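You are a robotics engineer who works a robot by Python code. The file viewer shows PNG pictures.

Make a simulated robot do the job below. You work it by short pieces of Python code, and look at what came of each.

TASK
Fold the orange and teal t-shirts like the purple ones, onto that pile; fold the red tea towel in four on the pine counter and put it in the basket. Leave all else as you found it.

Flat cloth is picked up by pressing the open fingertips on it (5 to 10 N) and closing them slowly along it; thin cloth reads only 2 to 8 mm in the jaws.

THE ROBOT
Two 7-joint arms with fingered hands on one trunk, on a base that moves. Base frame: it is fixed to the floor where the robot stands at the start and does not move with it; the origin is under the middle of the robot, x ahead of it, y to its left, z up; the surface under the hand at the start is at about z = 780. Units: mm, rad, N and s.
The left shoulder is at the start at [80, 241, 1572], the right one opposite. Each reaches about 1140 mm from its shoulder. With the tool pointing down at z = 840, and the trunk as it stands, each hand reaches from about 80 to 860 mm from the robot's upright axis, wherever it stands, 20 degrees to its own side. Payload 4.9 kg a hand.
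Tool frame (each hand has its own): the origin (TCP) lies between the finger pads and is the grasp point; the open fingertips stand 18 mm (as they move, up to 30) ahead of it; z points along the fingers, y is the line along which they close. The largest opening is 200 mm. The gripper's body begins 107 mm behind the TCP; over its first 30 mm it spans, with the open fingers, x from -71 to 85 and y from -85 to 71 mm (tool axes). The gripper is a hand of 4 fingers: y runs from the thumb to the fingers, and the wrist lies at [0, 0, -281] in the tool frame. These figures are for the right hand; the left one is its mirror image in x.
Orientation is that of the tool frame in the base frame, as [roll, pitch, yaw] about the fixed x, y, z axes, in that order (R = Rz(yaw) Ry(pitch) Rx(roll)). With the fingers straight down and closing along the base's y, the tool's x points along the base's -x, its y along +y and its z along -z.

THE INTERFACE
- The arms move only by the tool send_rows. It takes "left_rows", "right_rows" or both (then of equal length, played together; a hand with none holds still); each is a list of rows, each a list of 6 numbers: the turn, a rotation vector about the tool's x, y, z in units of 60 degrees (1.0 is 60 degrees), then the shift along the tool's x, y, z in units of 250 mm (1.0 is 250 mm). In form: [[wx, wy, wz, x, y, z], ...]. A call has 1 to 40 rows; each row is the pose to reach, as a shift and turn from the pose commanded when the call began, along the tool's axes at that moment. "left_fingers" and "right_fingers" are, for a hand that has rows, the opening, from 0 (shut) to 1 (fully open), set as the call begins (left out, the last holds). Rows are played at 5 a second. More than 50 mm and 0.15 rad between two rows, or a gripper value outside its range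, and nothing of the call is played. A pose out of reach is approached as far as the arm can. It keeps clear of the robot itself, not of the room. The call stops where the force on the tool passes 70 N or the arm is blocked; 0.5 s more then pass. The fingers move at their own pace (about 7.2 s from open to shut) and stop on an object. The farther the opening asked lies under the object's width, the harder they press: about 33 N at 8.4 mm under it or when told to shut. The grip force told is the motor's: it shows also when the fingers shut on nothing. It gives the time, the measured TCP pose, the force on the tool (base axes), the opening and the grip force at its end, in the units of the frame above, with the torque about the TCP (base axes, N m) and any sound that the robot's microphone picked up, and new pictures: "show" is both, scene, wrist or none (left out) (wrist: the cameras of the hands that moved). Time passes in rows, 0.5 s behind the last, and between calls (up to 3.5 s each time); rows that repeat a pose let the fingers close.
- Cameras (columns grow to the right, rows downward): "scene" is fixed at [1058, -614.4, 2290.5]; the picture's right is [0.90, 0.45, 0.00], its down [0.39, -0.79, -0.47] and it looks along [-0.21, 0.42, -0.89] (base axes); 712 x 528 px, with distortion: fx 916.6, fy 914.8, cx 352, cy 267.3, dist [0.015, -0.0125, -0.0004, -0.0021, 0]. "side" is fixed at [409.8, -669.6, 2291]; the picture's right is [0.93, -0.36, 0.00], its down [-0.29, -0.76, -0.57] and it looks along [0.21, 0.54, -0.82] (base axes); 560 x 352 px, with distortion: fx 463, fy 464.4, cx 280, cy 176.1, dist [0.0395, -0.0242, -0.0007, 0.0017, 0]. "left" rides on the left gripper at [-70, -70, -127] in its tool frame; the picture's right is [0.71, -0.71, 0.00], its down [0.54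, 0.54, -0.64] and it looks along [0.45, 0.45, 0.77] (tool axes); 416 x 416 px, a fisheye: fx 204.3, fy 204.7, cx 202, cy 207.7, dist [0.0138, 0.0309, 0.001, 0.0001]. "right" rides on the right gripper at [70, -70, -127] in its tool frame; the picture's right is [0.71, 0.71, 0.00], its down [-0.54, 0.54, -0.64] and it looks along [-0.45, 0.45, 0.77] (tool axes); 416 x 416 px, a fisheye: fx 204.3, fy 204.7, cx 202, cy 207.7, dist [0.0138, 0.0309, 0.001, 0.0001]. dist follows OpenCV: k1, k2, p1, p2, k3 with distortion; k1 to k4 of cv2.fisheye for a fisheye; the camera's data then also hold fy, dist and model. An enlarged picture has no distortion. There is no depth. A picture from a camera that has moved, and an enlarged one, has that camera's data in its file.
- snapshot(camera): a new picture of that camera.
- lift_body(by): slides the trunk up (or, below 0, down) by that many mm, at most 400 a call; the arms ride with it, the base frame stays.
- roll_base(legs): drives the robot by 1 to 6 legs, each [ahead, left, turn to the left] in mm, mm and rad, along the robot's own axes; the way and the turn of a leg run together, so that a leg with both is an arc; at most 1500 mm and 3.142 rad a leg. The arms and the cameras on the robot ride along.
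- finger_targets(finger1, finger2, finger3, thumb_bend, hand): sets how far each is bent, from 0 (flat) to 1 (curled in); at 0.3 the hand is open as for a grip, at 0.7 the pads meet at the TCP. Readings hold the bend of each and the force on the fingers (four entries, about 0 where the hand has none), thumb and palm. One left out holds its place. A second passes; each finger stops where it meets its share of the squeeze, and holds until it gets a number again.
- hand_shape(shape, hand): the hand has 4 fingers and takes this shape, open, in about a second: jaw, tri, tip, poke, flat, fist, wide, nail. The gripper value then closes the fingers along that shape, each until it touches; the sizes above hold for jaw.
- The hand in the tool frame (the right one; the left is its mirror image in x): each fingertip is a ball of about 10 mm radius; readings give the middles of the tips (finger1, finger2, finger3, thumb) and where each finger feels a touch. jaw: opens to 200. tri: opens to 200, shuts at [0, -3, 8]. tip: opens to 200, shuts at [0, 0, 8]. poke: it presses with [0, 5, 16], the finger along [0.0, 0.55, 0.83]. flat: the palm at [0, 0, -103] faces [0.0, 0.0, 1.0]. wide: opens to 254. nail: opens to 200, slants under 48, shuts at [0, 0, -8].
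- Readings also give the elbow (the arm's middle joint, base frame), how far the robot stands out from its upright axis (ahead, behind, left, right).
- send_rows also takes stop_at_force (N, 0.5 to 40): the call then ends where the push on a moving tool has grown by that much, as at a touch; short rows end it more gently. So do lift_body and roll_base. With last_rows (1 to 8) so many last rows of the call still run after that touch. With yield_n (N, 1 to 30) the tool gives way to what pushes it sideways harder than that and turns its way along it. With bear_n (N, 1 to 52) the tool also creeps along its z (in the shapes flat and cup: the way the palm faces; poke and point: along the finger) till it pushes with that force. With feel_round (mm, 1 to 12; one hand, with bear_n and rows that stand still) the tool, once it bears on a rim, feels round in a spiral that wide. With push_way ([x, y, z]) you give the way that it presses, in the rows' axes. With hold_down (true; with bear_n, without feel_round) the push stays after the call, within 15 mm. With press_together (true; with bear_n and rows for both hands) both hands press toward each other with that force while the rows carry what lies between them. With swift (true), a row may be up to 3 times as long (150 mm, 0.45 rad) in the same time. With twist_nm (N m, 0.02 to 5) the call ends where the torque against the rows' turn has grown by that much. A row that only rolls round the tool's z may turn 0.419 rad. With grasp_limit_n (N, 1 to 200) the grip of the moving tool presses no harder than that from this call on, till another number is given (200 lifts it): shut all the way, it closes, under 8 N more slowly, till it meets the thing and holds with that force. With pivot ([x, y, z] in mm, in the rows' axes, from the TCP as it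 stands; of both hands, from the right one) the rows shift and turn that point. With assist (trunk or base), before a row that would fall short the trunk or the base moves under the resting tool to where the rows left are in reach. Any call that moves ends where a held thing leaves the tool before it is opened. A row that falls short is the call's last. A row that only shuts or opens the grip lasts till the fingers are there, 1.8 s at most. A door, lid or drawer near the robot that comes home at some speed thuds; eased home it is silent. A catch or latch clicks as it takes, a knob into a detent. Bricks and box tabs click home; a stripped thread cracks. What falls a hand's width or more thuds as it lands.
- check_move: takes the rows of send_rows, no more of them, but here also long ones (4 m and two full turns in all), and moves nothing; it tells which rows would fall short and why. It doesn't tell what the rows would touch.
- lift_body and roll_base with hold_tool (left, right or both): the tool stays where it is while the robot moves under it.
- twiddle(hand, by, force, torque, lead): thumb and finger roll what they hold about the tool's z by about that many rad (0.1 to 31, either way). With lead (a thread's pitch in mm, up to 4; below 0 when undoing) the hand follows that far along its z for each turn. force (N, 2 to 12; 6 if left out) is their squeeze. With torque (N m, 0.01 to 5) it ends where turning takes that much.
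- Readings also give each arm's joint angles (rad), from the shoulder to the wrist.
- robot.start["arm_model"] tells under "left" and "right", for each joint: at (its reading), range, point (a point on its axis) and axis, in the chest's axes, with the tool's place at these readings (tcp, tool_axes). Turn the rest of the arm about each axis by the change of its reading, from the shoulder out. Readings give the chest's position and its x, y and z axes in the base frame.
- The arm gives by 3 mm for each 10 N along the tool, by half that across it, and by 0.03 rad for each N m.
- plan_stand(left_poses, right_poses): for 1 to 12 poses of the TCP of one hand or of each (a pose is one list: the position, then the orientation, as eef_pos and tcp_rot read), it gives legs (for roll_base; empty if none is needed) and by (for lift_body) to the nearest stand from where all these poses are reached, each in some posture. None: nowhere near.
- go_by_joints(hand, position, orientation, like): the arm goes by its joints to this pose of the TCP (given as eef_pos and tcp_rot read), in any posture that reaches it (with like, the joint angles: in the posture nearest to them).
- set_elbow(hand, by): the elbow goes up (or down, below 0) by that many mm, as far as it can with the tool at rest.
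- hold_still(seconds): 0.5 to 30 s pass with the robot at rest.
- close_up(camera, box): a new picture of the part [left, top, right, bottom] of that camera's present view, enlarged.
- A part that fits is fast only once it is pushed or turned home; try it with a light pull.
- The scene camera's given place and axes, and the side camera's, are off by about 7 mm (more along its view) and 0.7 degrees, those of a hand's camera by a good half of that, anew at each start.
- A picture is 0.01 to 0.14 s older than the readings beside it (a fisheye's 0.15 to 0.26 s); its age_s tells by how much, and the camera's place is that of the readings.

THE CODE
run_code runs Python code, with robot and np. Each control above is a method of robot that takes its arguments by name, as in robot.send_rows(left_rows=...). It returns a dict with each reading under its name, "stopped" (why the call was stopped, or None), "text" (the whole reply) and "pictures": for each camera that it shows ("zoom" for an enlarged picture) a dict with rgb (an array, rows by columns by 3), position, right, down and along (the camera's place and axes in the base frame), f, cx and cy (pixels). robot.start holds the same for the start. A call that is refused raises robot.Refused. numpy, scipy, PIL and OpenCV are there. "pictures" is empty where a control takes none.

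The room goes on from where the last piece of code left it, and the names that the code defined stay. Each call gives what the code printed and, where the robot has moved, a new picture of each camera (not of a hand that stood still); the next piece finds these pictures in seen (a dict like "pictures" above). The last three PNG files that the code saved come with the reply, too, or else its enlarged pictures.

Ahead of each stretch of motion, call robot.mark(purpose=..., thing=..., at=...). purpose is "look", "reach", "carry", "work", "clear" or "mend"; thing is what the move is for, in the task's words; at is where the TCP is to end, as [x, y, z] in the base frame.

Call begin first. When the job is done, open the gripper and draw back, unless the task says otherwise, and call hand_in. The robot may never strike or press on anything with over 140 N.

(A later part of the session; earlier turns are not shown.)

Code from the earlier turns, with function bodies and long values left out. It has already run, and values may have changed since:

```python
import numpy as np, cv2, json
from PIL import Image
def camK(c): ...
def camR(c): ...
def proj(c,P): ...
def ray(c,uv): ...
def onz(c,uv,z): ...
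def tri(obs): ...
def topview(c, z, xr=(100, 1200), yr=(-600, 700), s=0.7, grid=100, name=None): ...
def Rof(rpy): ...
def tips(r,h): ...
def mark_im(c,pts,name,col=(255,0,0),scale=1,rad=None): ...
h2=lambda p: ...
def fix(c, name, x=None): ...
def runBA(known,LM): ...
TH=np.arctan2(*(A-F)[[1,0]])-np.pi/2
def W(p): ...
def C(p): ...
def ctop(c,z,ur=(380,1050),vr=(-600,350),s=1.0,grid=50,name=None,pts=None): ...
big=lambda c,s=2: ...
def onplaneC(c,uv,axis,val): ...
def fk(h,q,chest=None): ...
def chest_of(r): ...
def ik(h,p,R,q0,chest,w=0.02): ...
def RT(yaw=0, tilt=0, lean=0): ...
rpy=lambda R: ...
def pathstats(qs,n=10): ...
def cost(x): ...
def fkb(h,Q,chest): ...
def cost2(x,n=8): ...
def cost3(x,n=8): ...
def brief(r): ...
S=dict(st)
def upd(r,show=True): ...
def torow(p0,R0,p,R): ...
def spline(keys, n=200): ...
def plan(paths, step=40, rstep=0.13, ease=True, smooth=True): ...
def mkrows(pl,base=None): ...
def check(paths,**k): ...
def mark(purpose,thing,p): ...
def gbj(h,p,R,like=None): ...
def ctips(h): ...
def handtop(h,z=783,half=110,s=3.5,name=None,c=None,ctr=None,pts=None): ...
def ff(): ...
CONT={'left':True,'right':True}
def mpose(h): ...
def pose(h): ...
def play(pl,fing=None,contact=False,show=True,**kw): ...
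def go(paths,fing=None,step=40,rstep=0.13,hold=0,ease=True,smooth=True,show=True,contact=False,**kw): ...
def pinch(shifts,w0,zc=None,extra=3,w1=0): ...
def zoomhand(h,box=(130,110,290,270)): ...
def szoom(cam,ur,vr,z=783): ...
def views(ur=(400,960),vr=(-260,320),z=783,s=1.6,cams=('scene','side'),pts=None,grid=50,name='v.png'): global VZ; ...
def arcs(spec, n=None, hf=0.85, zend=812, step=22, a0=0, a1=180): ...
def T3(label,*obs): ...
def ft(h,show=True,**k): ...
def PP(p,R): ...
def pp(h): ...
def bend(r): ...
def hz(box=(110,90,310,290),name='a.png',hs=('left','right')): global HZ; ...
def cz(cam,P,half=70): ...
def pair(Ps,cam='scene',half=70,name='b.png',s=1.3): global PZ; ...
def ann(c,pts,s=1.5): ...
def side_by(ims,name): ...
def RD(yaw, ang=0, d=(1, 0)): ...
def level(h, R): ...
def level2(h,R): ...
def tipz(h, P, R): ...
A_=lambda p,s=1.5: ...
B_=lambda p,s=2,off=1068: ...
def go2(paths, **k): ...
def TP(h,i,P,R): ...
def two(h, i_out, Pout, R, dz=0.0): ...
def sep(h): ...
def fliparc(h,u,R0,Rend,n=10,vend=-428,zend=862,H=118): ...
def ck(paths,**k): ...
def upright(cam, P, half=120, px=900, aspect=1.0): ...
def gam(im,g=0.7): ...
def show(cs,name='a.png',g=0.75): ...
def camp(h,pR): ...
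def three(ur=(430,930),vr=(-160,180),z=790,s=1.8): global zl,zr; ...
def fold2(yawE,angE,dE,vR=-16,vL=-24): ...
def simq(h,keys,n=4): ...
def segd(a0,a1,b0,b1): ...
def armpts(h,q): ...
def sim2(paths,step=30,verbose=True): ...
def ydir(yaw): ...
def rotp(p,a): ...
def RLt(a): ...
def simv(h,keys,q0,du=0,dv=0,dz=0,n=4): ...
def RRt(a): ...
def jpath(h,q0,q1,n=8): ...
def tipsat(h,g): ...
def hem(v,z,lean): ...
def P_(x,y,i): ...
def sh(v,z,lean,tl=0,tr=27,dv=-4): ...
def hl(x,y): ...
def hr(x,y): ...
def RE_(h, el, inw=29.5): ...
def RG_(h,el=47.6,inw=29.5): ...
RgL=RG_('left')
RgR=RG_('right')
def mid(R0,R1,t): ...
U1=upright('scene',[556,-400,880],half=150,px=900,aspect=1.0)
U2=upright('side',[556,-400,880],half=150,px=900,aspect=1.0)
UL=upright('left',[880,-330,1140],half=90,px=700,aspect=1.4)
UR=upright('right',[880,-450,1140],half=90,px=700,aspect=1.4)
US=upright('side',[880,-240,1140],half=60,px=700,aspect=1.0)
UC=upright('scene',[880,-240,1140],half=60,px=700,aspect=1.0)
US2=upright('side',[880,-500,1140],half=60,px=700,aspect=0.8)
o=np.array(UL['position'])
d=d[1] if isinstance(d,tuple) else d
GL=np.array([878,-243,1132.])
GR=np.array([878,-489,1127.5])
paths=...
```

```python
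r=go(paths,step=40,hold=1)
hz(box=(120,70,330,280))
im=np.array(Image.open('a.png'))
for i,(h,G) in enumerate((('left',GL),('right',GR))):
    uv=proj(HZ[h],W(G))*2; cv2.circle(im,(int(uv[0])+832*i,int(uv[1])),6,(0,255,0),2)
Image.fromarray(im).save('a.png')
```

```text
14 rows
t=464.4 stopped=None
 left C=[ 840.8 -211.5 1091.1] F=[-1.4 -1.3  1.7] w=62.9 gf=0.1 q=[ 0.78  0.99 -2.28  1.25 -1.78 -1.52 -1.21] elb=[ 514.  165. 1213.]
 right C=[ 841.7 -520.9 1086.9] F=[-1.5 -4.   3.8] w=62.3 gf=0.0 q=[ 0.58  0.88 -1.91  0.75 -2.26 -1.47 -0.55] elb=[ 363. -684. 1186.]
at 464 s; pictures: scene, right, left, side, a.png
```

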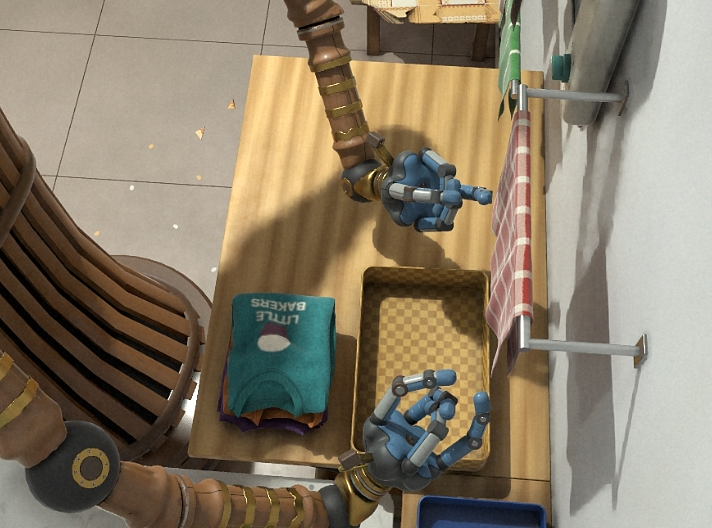

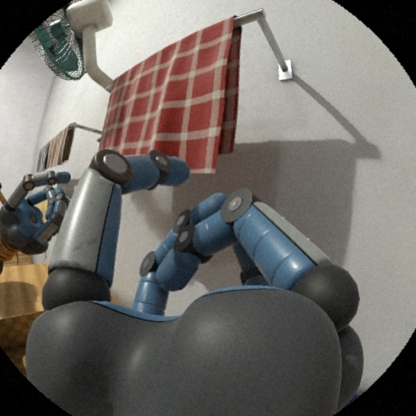

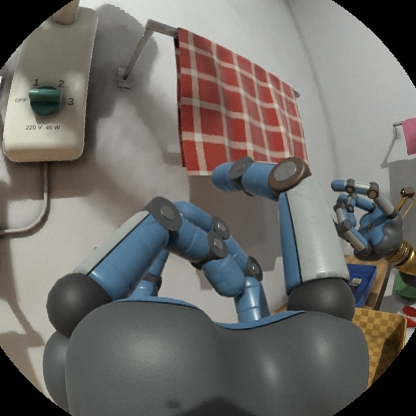

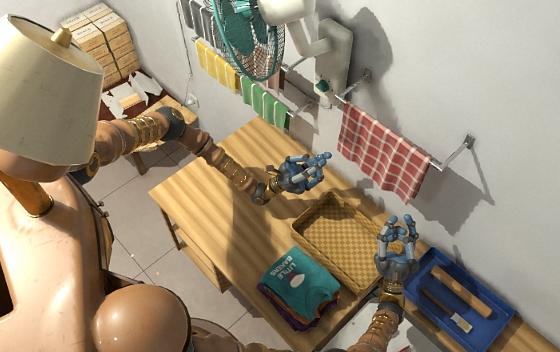

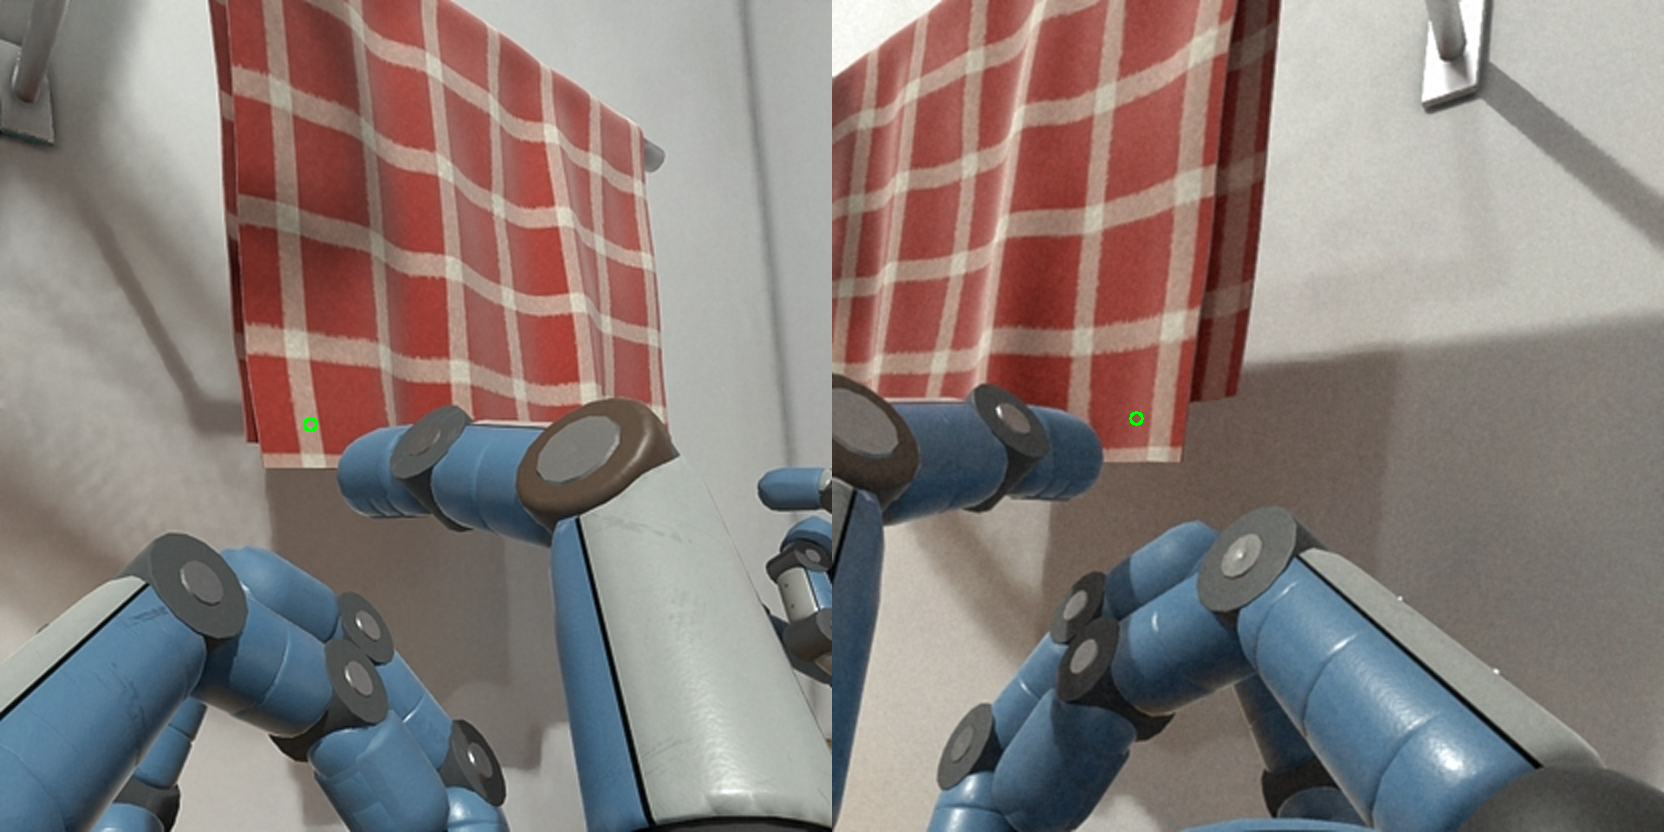

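```python
FL=T3('front left',(HZ['left'],hl(264,468)),(UL,(181,365)),(US,(280,380)))
FR=T3('front right',(HZ['right'],hr(1182,461)),(UR,(1628-980,463)),(US2,(1697-1400,454)))
T3('front left (hand only)',(HZ['left'],hl(264,468)),(UL,(181,365)))
T3('front right (hand only)',(HZ['right'],hr(1182,461)),(UR,(1628-980,463)))
T3('back left',(HZ['left'],hl(247,441)),(UL,(146,316)))
GL=FL+[-1,-16,16]; GR=FR+[0,16,16]
print(GL,GR)
paths={'left':[PP(GL,RgL)],'right':[PP(GR,RgR)]}
r=go(paths,step=16,hold=1)
hz(box=(130,90,310,270))
US=upright('side',[870,-245,1125],half=70,px=700,aspect=1.0); US2=upright('side',[870,-490,1125],half=70,px=700,aspect=0.9); UC=upright('scene',[870,-490,1125],half=70,px=700,aspect=0.9)
show([US,US2,UC],'b.png',0.8)
```

```text
front left [ 880.2 -225.7 1117.5] [1.4 3.5 2.4]
front right [ 879.3 -505.3 1112.1] [2.6 1.3 1.8]
front left (hand only) [ 859.2 -211.4 1111.8] [1.4 1.4]
front right (hand only) [ 867.6 -515.3 1110.9] [0. 0.]
back left [ 872.5 -214.7 1122.6] [1.4 1.4]
[ 879.19393735 -241.67847134 1133.49771308] [ 879.29536565 -489.30512483 1128.13951204]
5 rows
t=465.7 stopped=None
 left C=[ 875.  -238.3 1128.2] F=[-2.3  1.2  2.6] w=62.9 gf=0.1 q=[ 0.74  1.03 -2.22  1.28 -1.73 -1.44 -1.23] elb=[ 533.  156. 1232.]
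 right C=[ 873.9 -492.6 1122.5] F=[-0.8 -4.5  2.4] w=62.3 gf=0.0 q=[ 0.53  0.92 -1.87  0.8  -2.24 -1.4  -0.58] elb=[ 382. -680. 1201.]
at 466 s; pictures: scene, right, left, side, a.png, b.png
```

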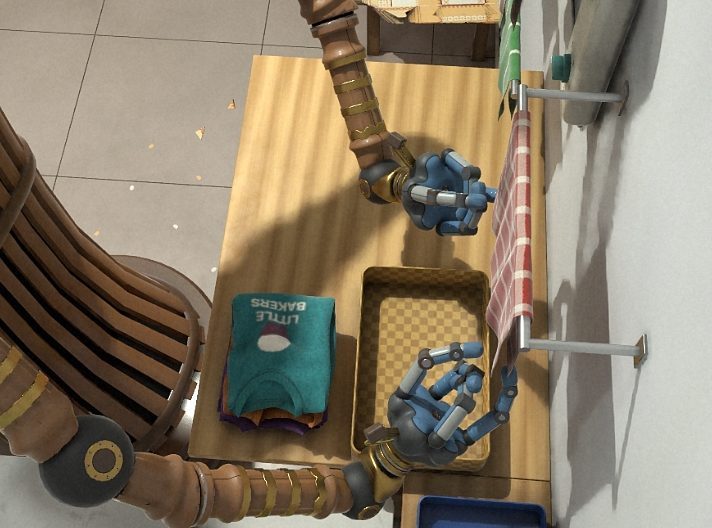

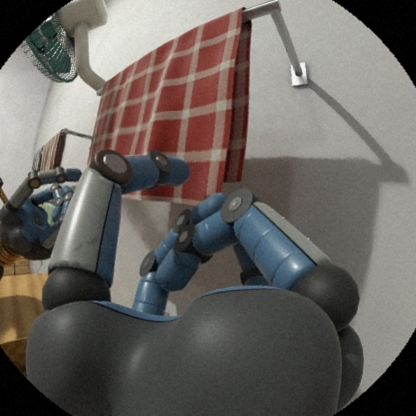

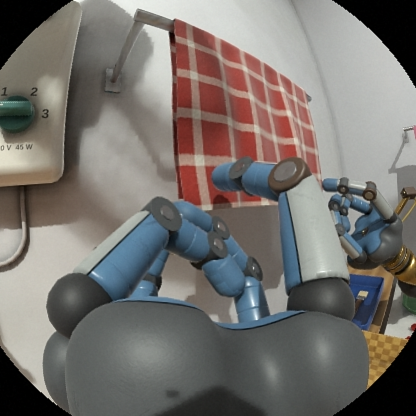

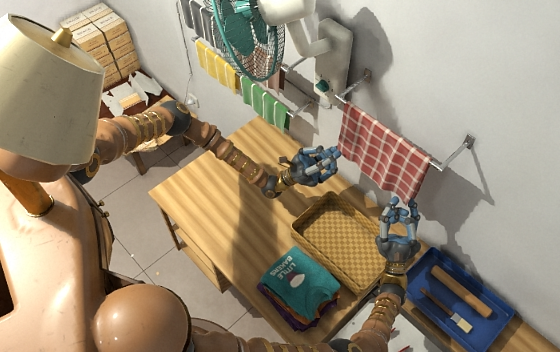

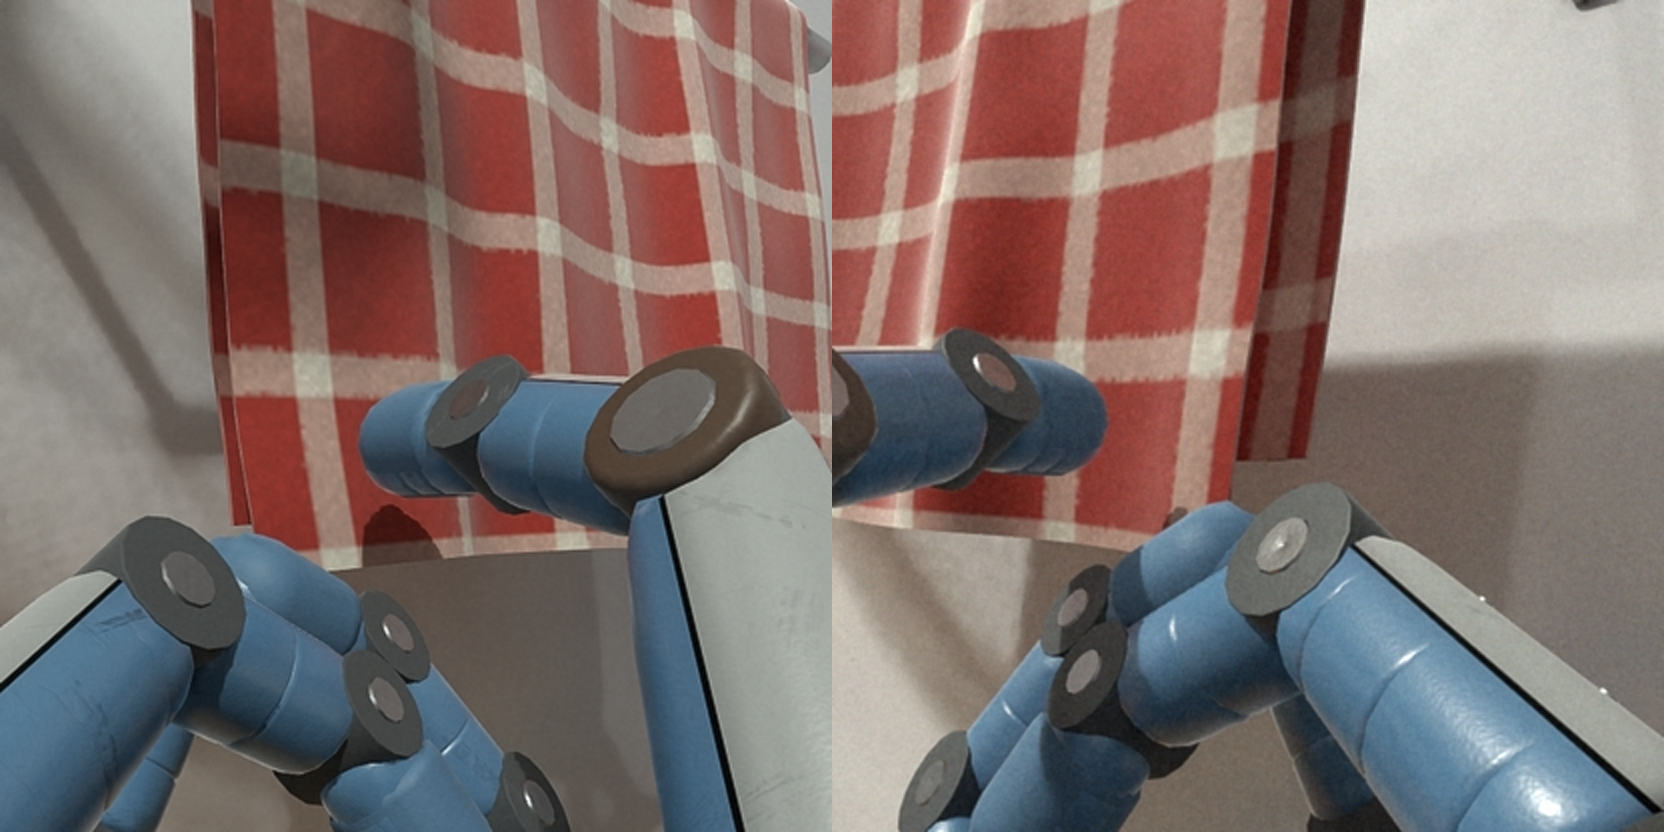

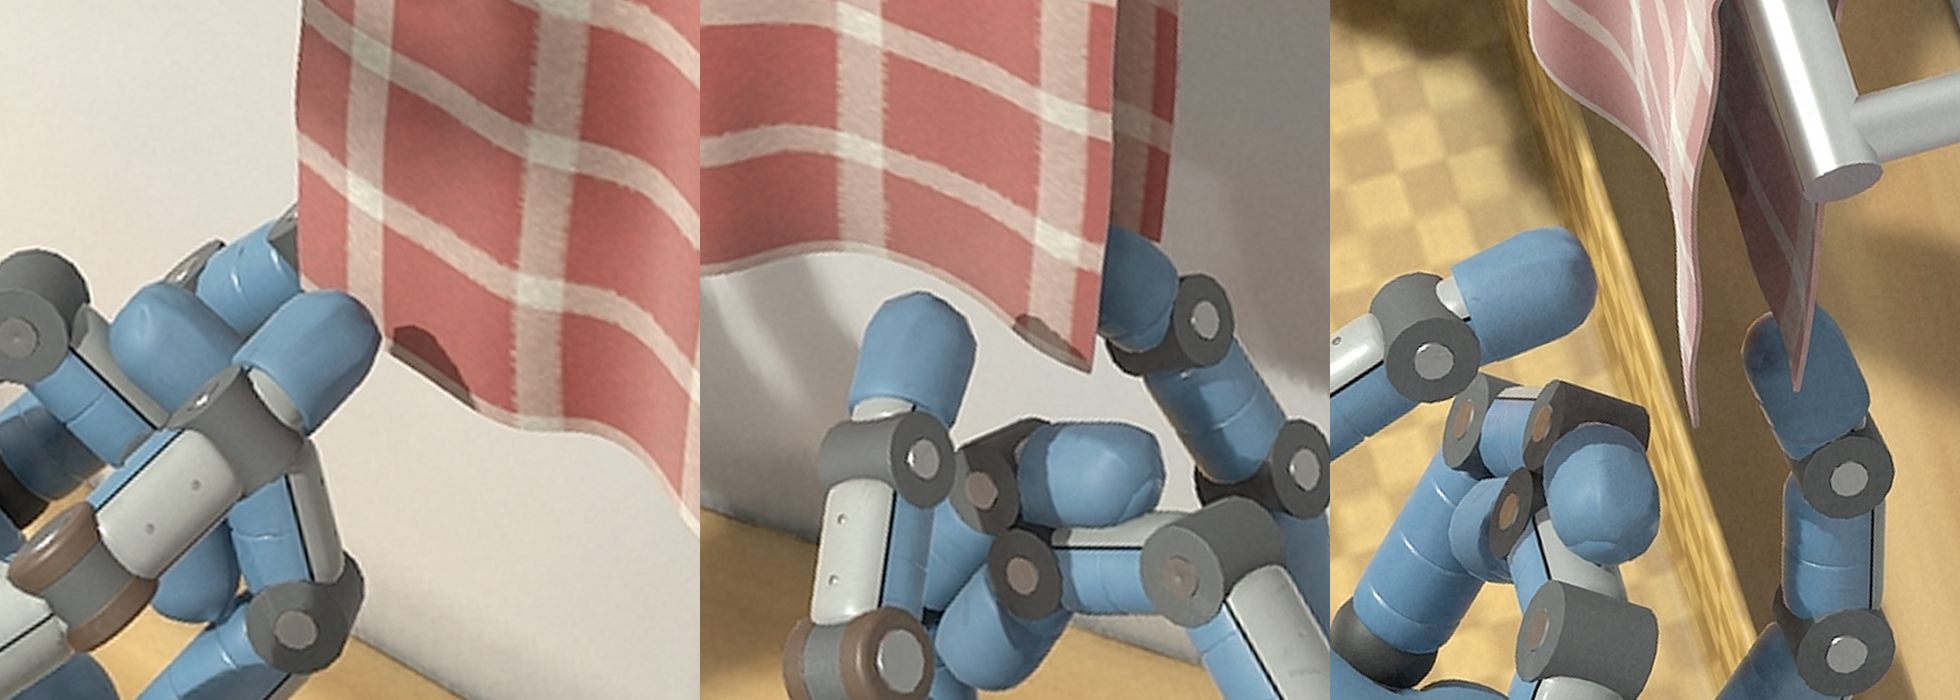

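```python
paths={'left':[PP(GL+[-1,-2,3],RgL)],'right':[PP(GR+[-1,1,4],RgR)]}
r=go(paths,step=16,show=False)
mark('work','red tea towel (grip corners)',GL)
ft('right',finger2=0.745,thumb_bend=0.745)
ft('left',finger2=0.745,thumb_bend=0.745)
upd(robot.hold_still(seconds=0.5),False)
print(sep('left'),sep('right'),S['left_finger forces'],S['right_finger forces'])
hz(box=(130,90,310,270))
US=upright('side',[870,-245,1125],half=70,px=700,aspect=1.0); US2=upright('side',[870,-490,1125],half=70,px=700,aspect=0.9); UC=upright('scene',[870,-490,1125],half=70,px=700,aspect=0.9)
show([US,US2,UC],'b.png',0.8)
```

```text
t 467.7 right [[-26.8, 0.2, -61.8], [-0.4, 12.7, 8.1], [16.2, 0.3, -31.2], [0.4, -4.4, 5.2]] [1.0, 0.69, 0.88, 0.72] [0.0, 0.1, 0.1, 0.0, 0.1, 0.0] gf 0.2 w 57.0 F [-1.3 -5.5  3.9] z 1127.1
t 468.8 left [[27.6, -0.1, -62.6], [-0.1, 13.1, 7.9], [-15.7, 0.3, -32.7], [0.0, -4.8, 5.0]] [1.0, 0.68, 0.89, 0.72] [0.0, 0.0, 0.1, 0.0, 0.0, 0.0] gf 0.1 w 58.6 F [-1.4 -0.4  3.8] z 1131.2
19.6 17.4 [0.1, 0.0, 0.0, 0.1, 0.0, 0.0] [0.0, 0.0, 0.0, 0.0, 0.0, 0.1]
at 469 s; pictures: scene, right, left, side, a.png, b.png
```

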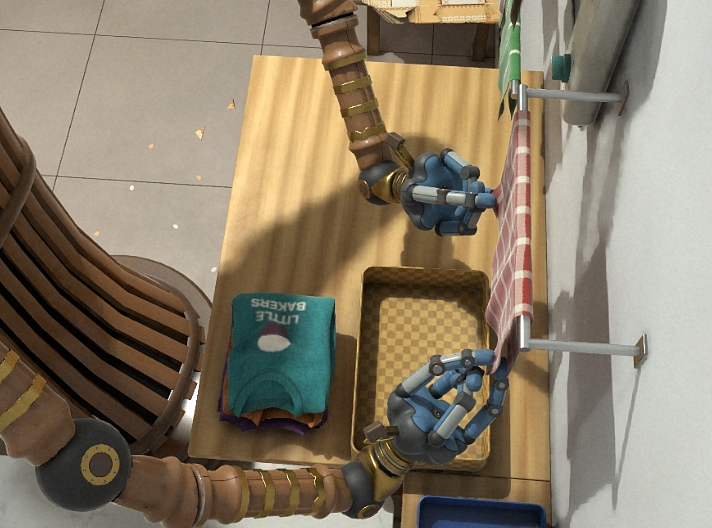

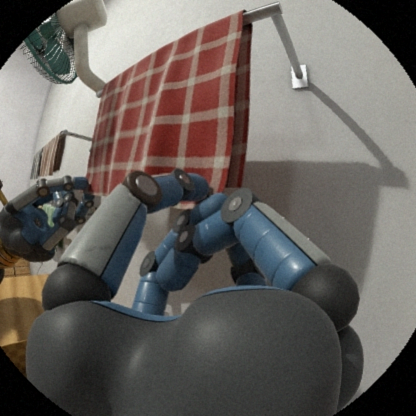

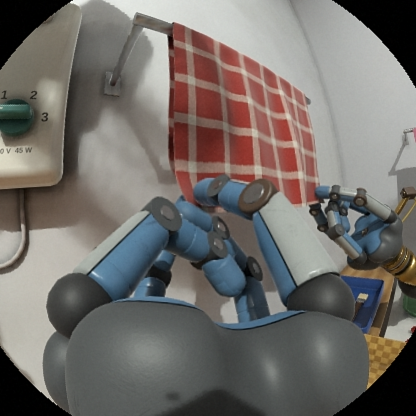

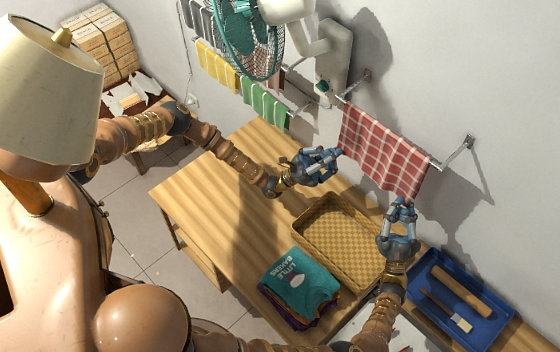

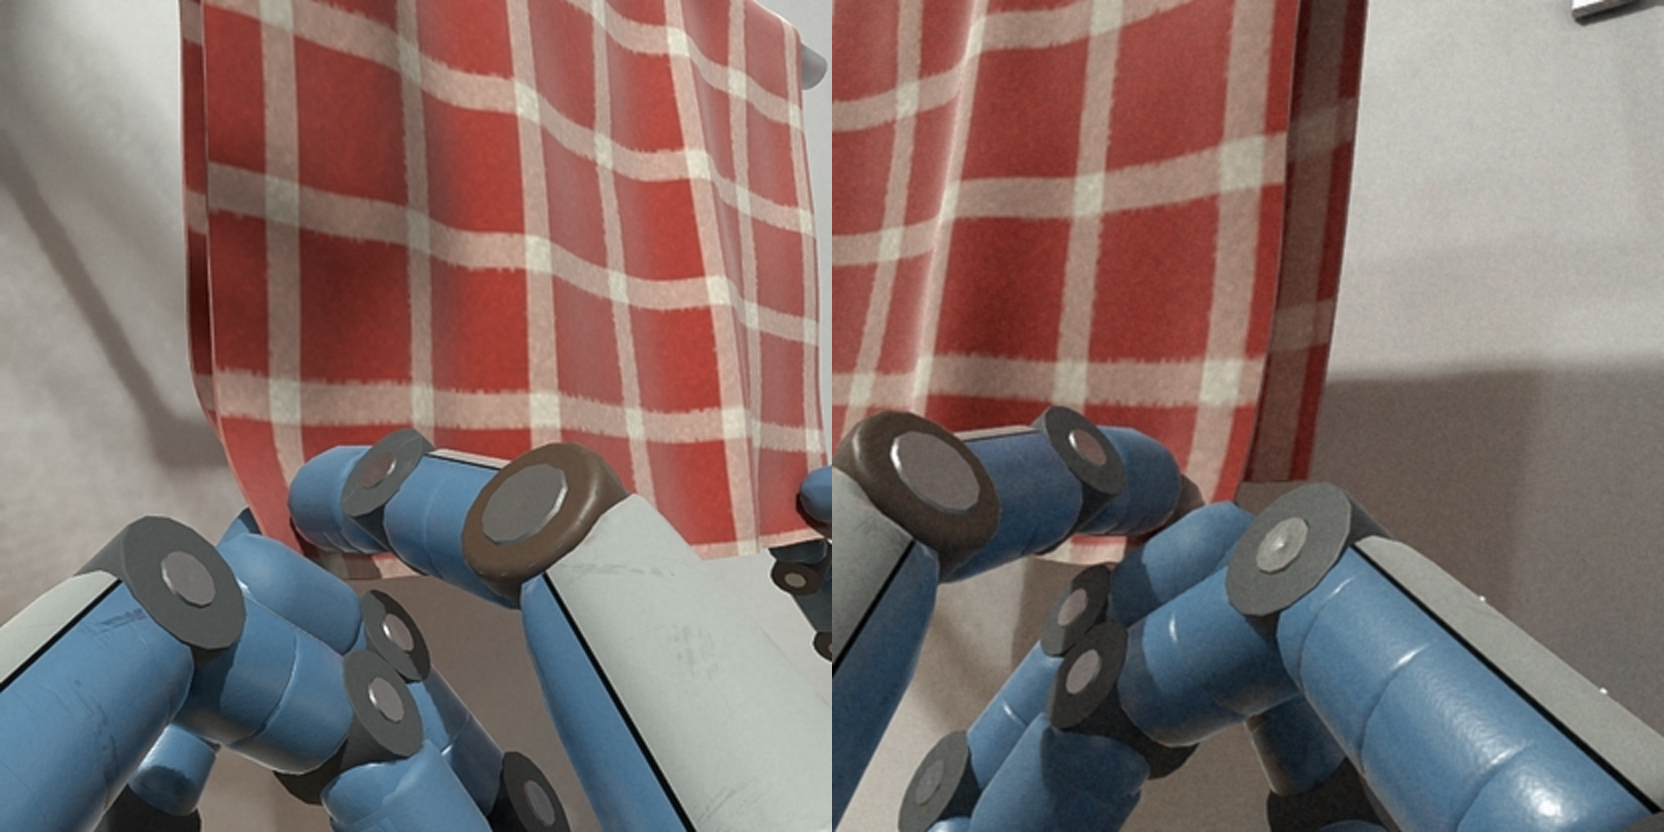

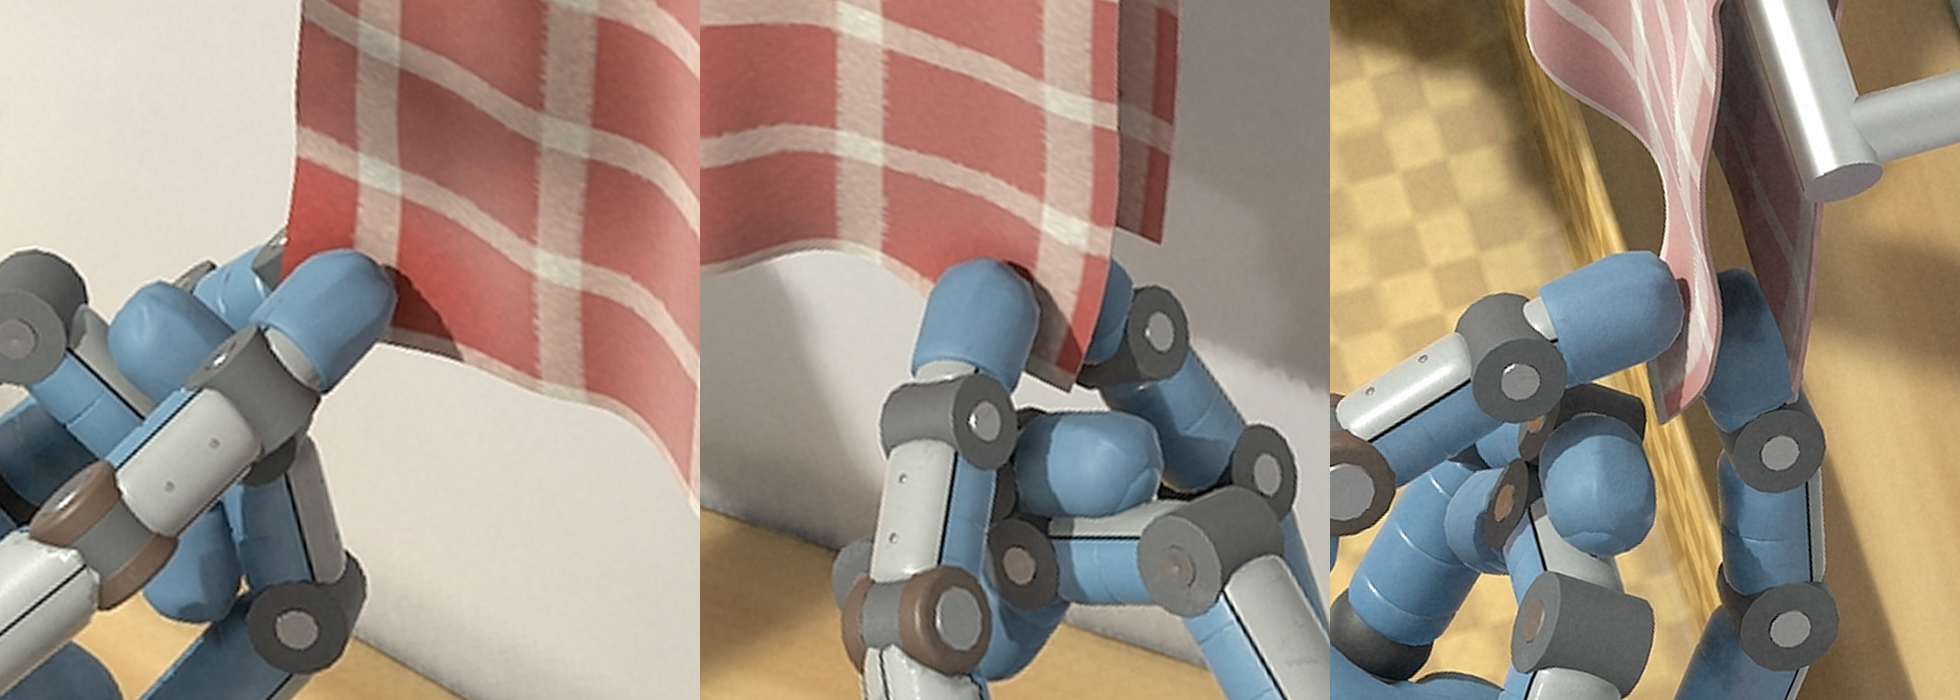

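```python
vL,vR=pp('left')[1],pp('right')[1]; print(vL,vR)
def RM_(h,el,t):  # blend the jaw axis from the grasp pose to the plain one
    return mid(RG_(h,el),RE_(h,el),t)
paths={'left':[PP([820,vL,1138],RM_('left',43,0.3)),PP([752,vL+2,1165],RM_('left',36,0.6))],'right':[PP([820,vR,1138],RM_('right',43,0.3)),PP([752,vR-1,1165],RM_('right',36,0.6))]}
print(ck(paths,step=30))
mark('carry','red tea towel (off the rail)',[500,-365,1365])
r=go(paths,step=26,hold=1)
print(sep('left'),sep('right'))
U2=upright('side',[830,-370,1220],half=200,px=900,aspect=1.2); U1=upright('scene',[830,-370,1220],half=200,px=900,aspect=0.9)
show([U1,U2],'a.png',0.8)
```

```text
-243.24959447411211 -488.10880872489344
5 rows: every row is in reach
7 rows
t=471.4 stopped=None
 left C=[ 746.1 -238.5 1161.7] F=[-0.8 -0.5  1.4] w=58.6 gf=0.0 q=[ 0.98  1.09 -2.38  1.85 -1.61 -1.35 -1.35] elb=[ 490.  243. 1248.]
 right C=[ 746.6 -493.7 1161.9] F=[-0.  -3.7  2.2] w=57.0 gf=0.0 q=[ 1.07  1.03 -2.15  1.6  -2.17 -1.01 -0.62] elb=[ 240. -820. 1232.]
19.6 17.4
at 472 s; pictures: scene, right, left, side, a.png
```

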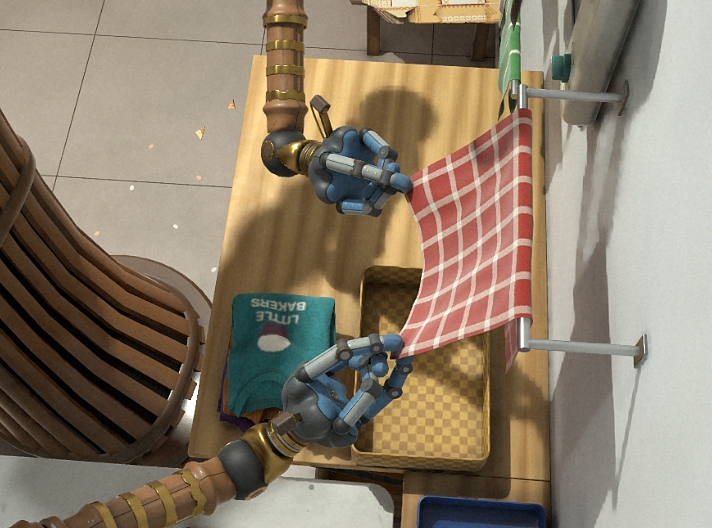

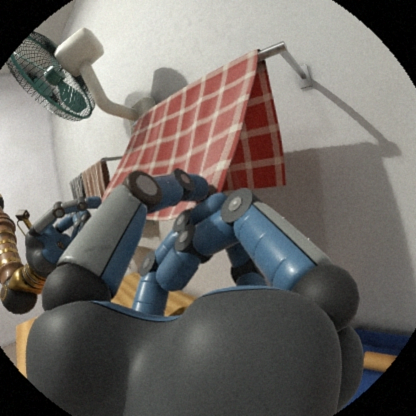

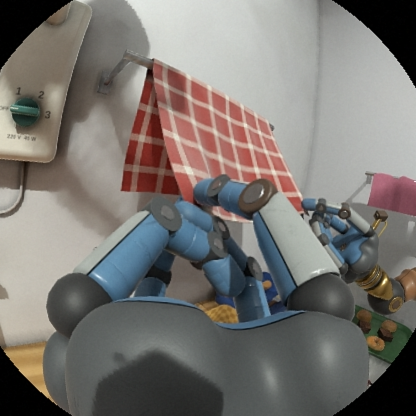

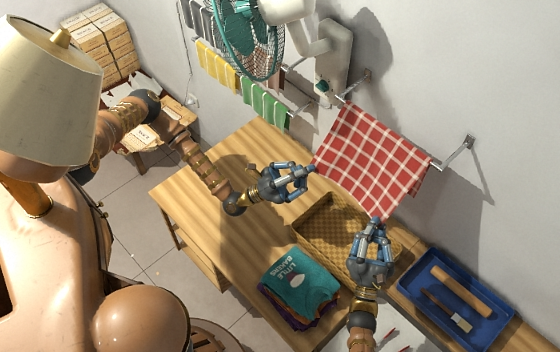

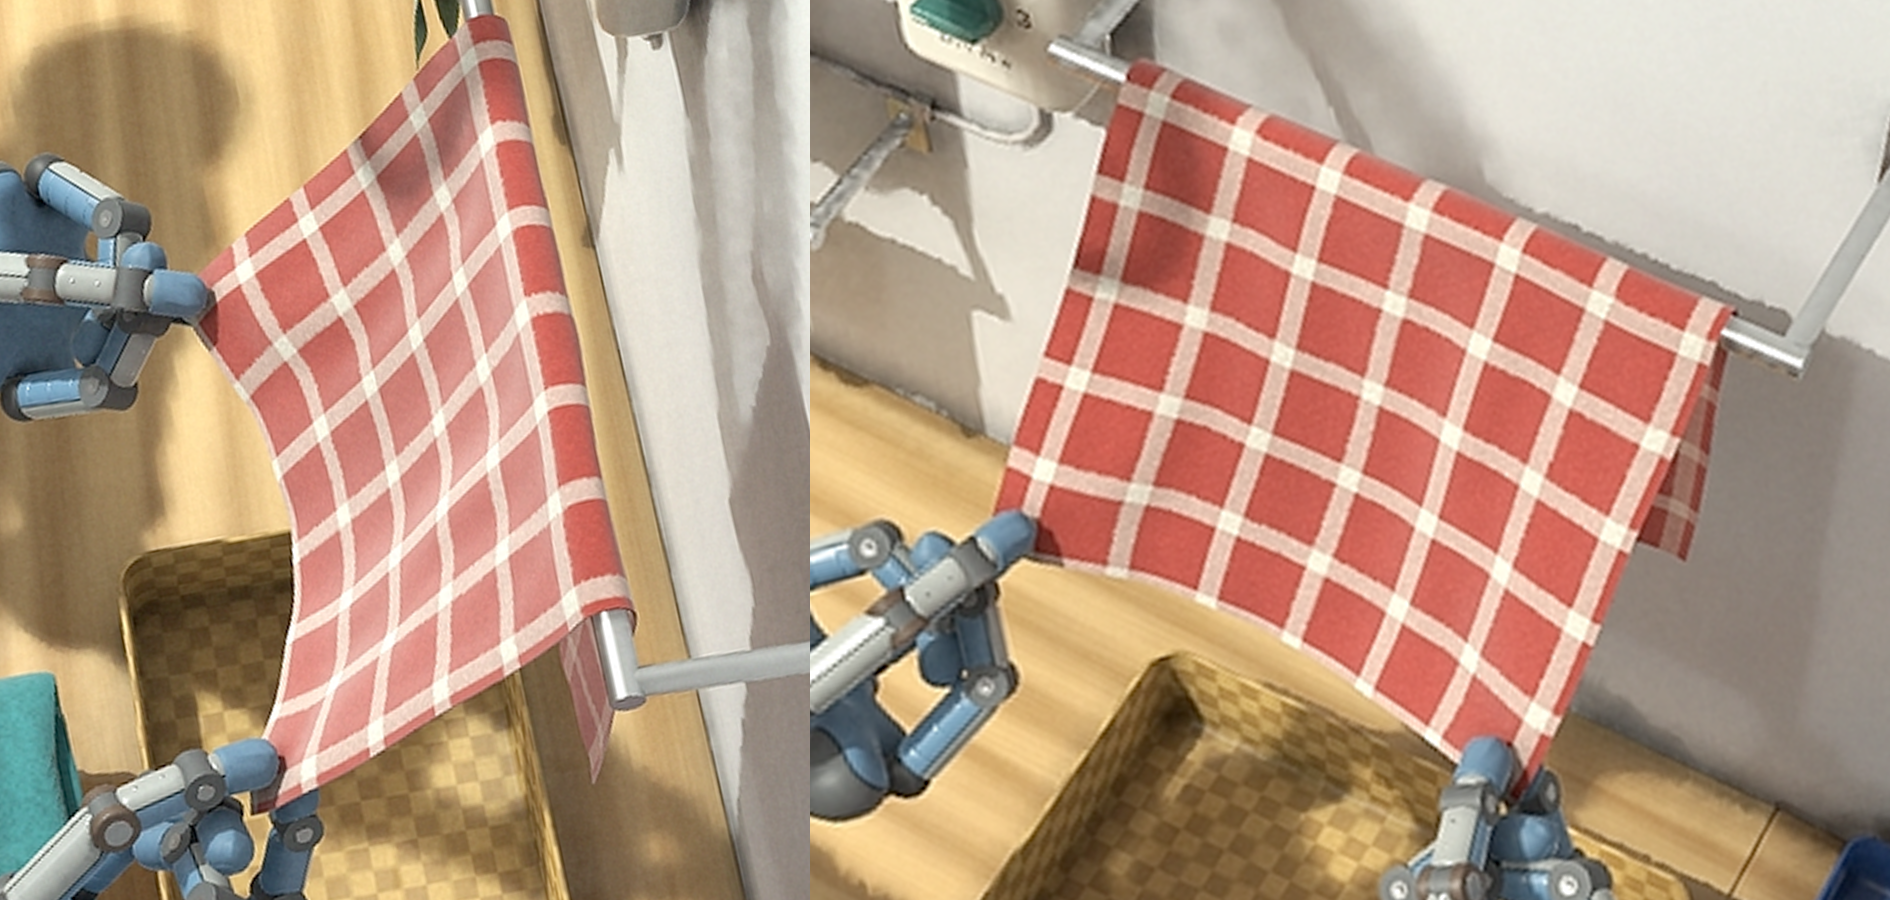

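```python
r=upd(robot.lift_body(by=185))
def tw(u,vc,z,el,inw=29.5,hw=127): return {'left':PP([u,vc+hw,z],RE_('left',el,inw)),'right':PP([u,vc-hw,z],RE_('right',el,inw))}
def pk(ks): return {h:[k[h] for k in ks] for h in('left','right')}
paths=pk([tw(670,-365,1358,30,hw=126),tw(580,-365,1368,24,33),tw(505,-365,1372,20,38)])
print(ck(paths,step=35)); sim2(paths,step=40); print([np.round(camp('left',x)) for x in paths['left']])
```

```text
t=476.2 stopped=None
 left C=[ 746.6 -238.7 1345.3] F=[-1.  -0.2  2.1] w=58.6 gf=0.1 q=[ 0.98  1.09 -2.38  1.84 -1.61 -1.35 -1.35] elb=[ 492.  243. 1434.]
 right C=[ 747.5 -493.1 1346.5] F=[-0.5 -4.   2.7] w=57.0 gf=0.0 q=[ 1.07  1.02 -2.14  1.6  -2.18 -1.   -0.61] elb=[ 238. -819. 1414.]
8 rows: left hand would fall short: row 5, 6, 7, 8 (row 5: joint 3 at its end (1 is at the shoulder); short by 29.0 mm and 0.035 rad; another posture of the arm reaches the last pose; with assist the robot looks for a place from which the
0 [[533, 472], [472, 361]] {'left': ([1.9, -1.6, -1.4, -1.3], np.float64(0.0), [484, 248, 1434]), 'right': ([1.7, -2.1, -1.0, -0.6], np.float64(0.0), [222, -832, 1419])}
2 [[541, 479], [479, 367]] {'left': ([2.1, -1.6, -1.4, -1.3], np.float64(0.0), [462, 271, 1434]), 'right': ([1.9, -2.1, -0.9, -0.5], np.float64(0.0), [165, -866, 1449])}
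4 [[568, 481], [501, 371]] {'left': ([2.3, -1.6, -1.0, -1.4], np.float64(0.42), [352, 314, 1393]), 'right': ([2.1, -2.1, -0.9, -0.5], np.float64(0.0), [107, -896, 1502])}
6 [[629, 515], [544, 399]] {'left': ([2.4, -1.6, -0.7, -1.4], np.float64(0.87), [304, 351, 1418]), 'right': ([2.2, -2.2, -0.8, -0.4], np.float64(0.0), [56, -907, 1540])}
[array([ 563., -112., 1377.]), array([ 483., -106., 1401.]), array([ 422., -100., 1416.])]
at 476 s; pictures: scene, right, left, side
```

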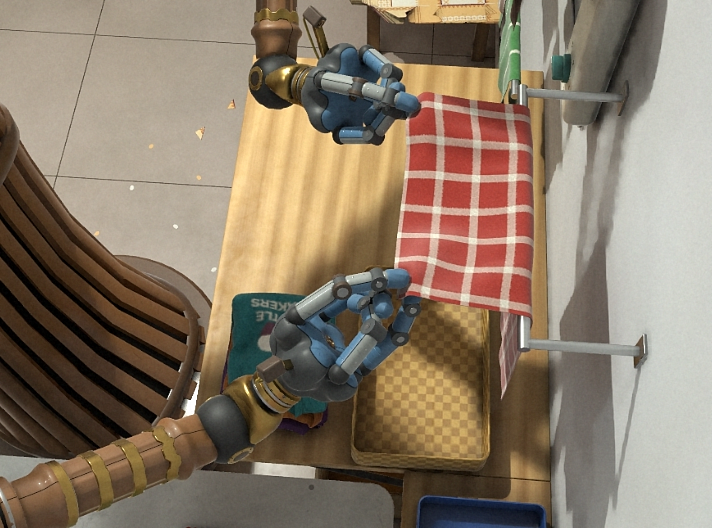

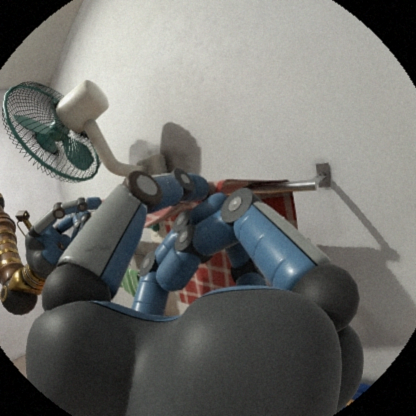

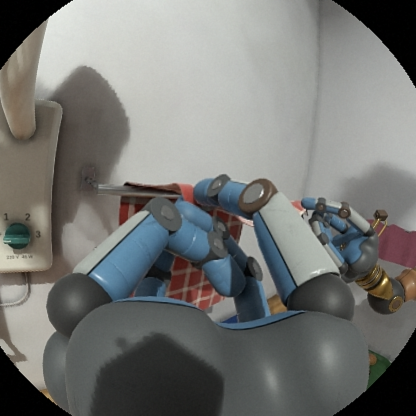

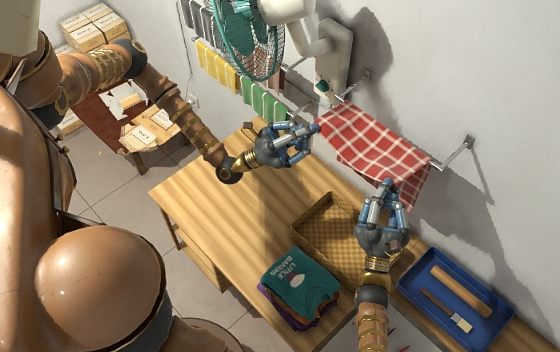

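```python
paths=pk([tw(690,-365,1358,31,hw=126),tw(635,-365,1368,26,31)])
t=ck(paths,step=30); print(t)
if 'every row' in t:
    r=go(paths,step=30,hold=0)
    print(sep('left'),sep('right'))
    th=S['robot x, y, heading'][2]-TH
    d=np.array([-140,25.]); leg=[float(d@[np.cos(th),np.sin(th)]),float(d@[-np.sin(th),np.cos(th)]),0.0]; print(leg)
    r=upd(robot.roll_base(legs=[leg]))
    CONT['left']=CONT['right']=False
    print(sep('left'),sep('right'),pp('left'),pp('right'))
```

```text
5 rows: every row is in reach
5 rows
t=478.9 stopped=None
 left C=[ 627.3 -233.3 1366.6] F=[-0.  -0.5  1.8] w=58.6 gf=0.1 q=[ 1.11  1.11 -2.56  2.2  -1.54 -1.35 -1.33] elb=[ 452.  286. 1438.]
 right C=[ 627.1 -496.  1365.5] F=[-0.4 -2.5  2.2] w=57.0 gf=0.1 q=[ 1.33  1.18 -2.37  2.   -2.06 -0.88 -0.51] elb=[ 140. -877. 1470.]
18.4 17.4
[-142.15932450095332, -3.965659772680122, 0.0]
t=480.9 stopped=None
 left C=[ 482.8 -207.3 1367.7] F=[ 0.4 -1.2  2.7] w=58.6 gf=0.1 q=[ 1.11  1.11 -2.56  2.2  -1.54 -1.35 -1.33] elb=[ 311.  312. 1438.]
 right C=[ 482.7 -470.1 1366.5] F=[-0.9 -2.1  3.5] w=57.0 gf=0.0 q=[ 1.33  1.18 -2.37  2.   -2.06 -0.88 -0.51] elb=[  -2. -852. 1470.]
19.7 17.4 [ 489.00031874 -211.40809604 1370.69663402] [ 488.88170988 -466.0338713  1369.53535864]
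at 481 s; pictures: scene, right, left, side
```

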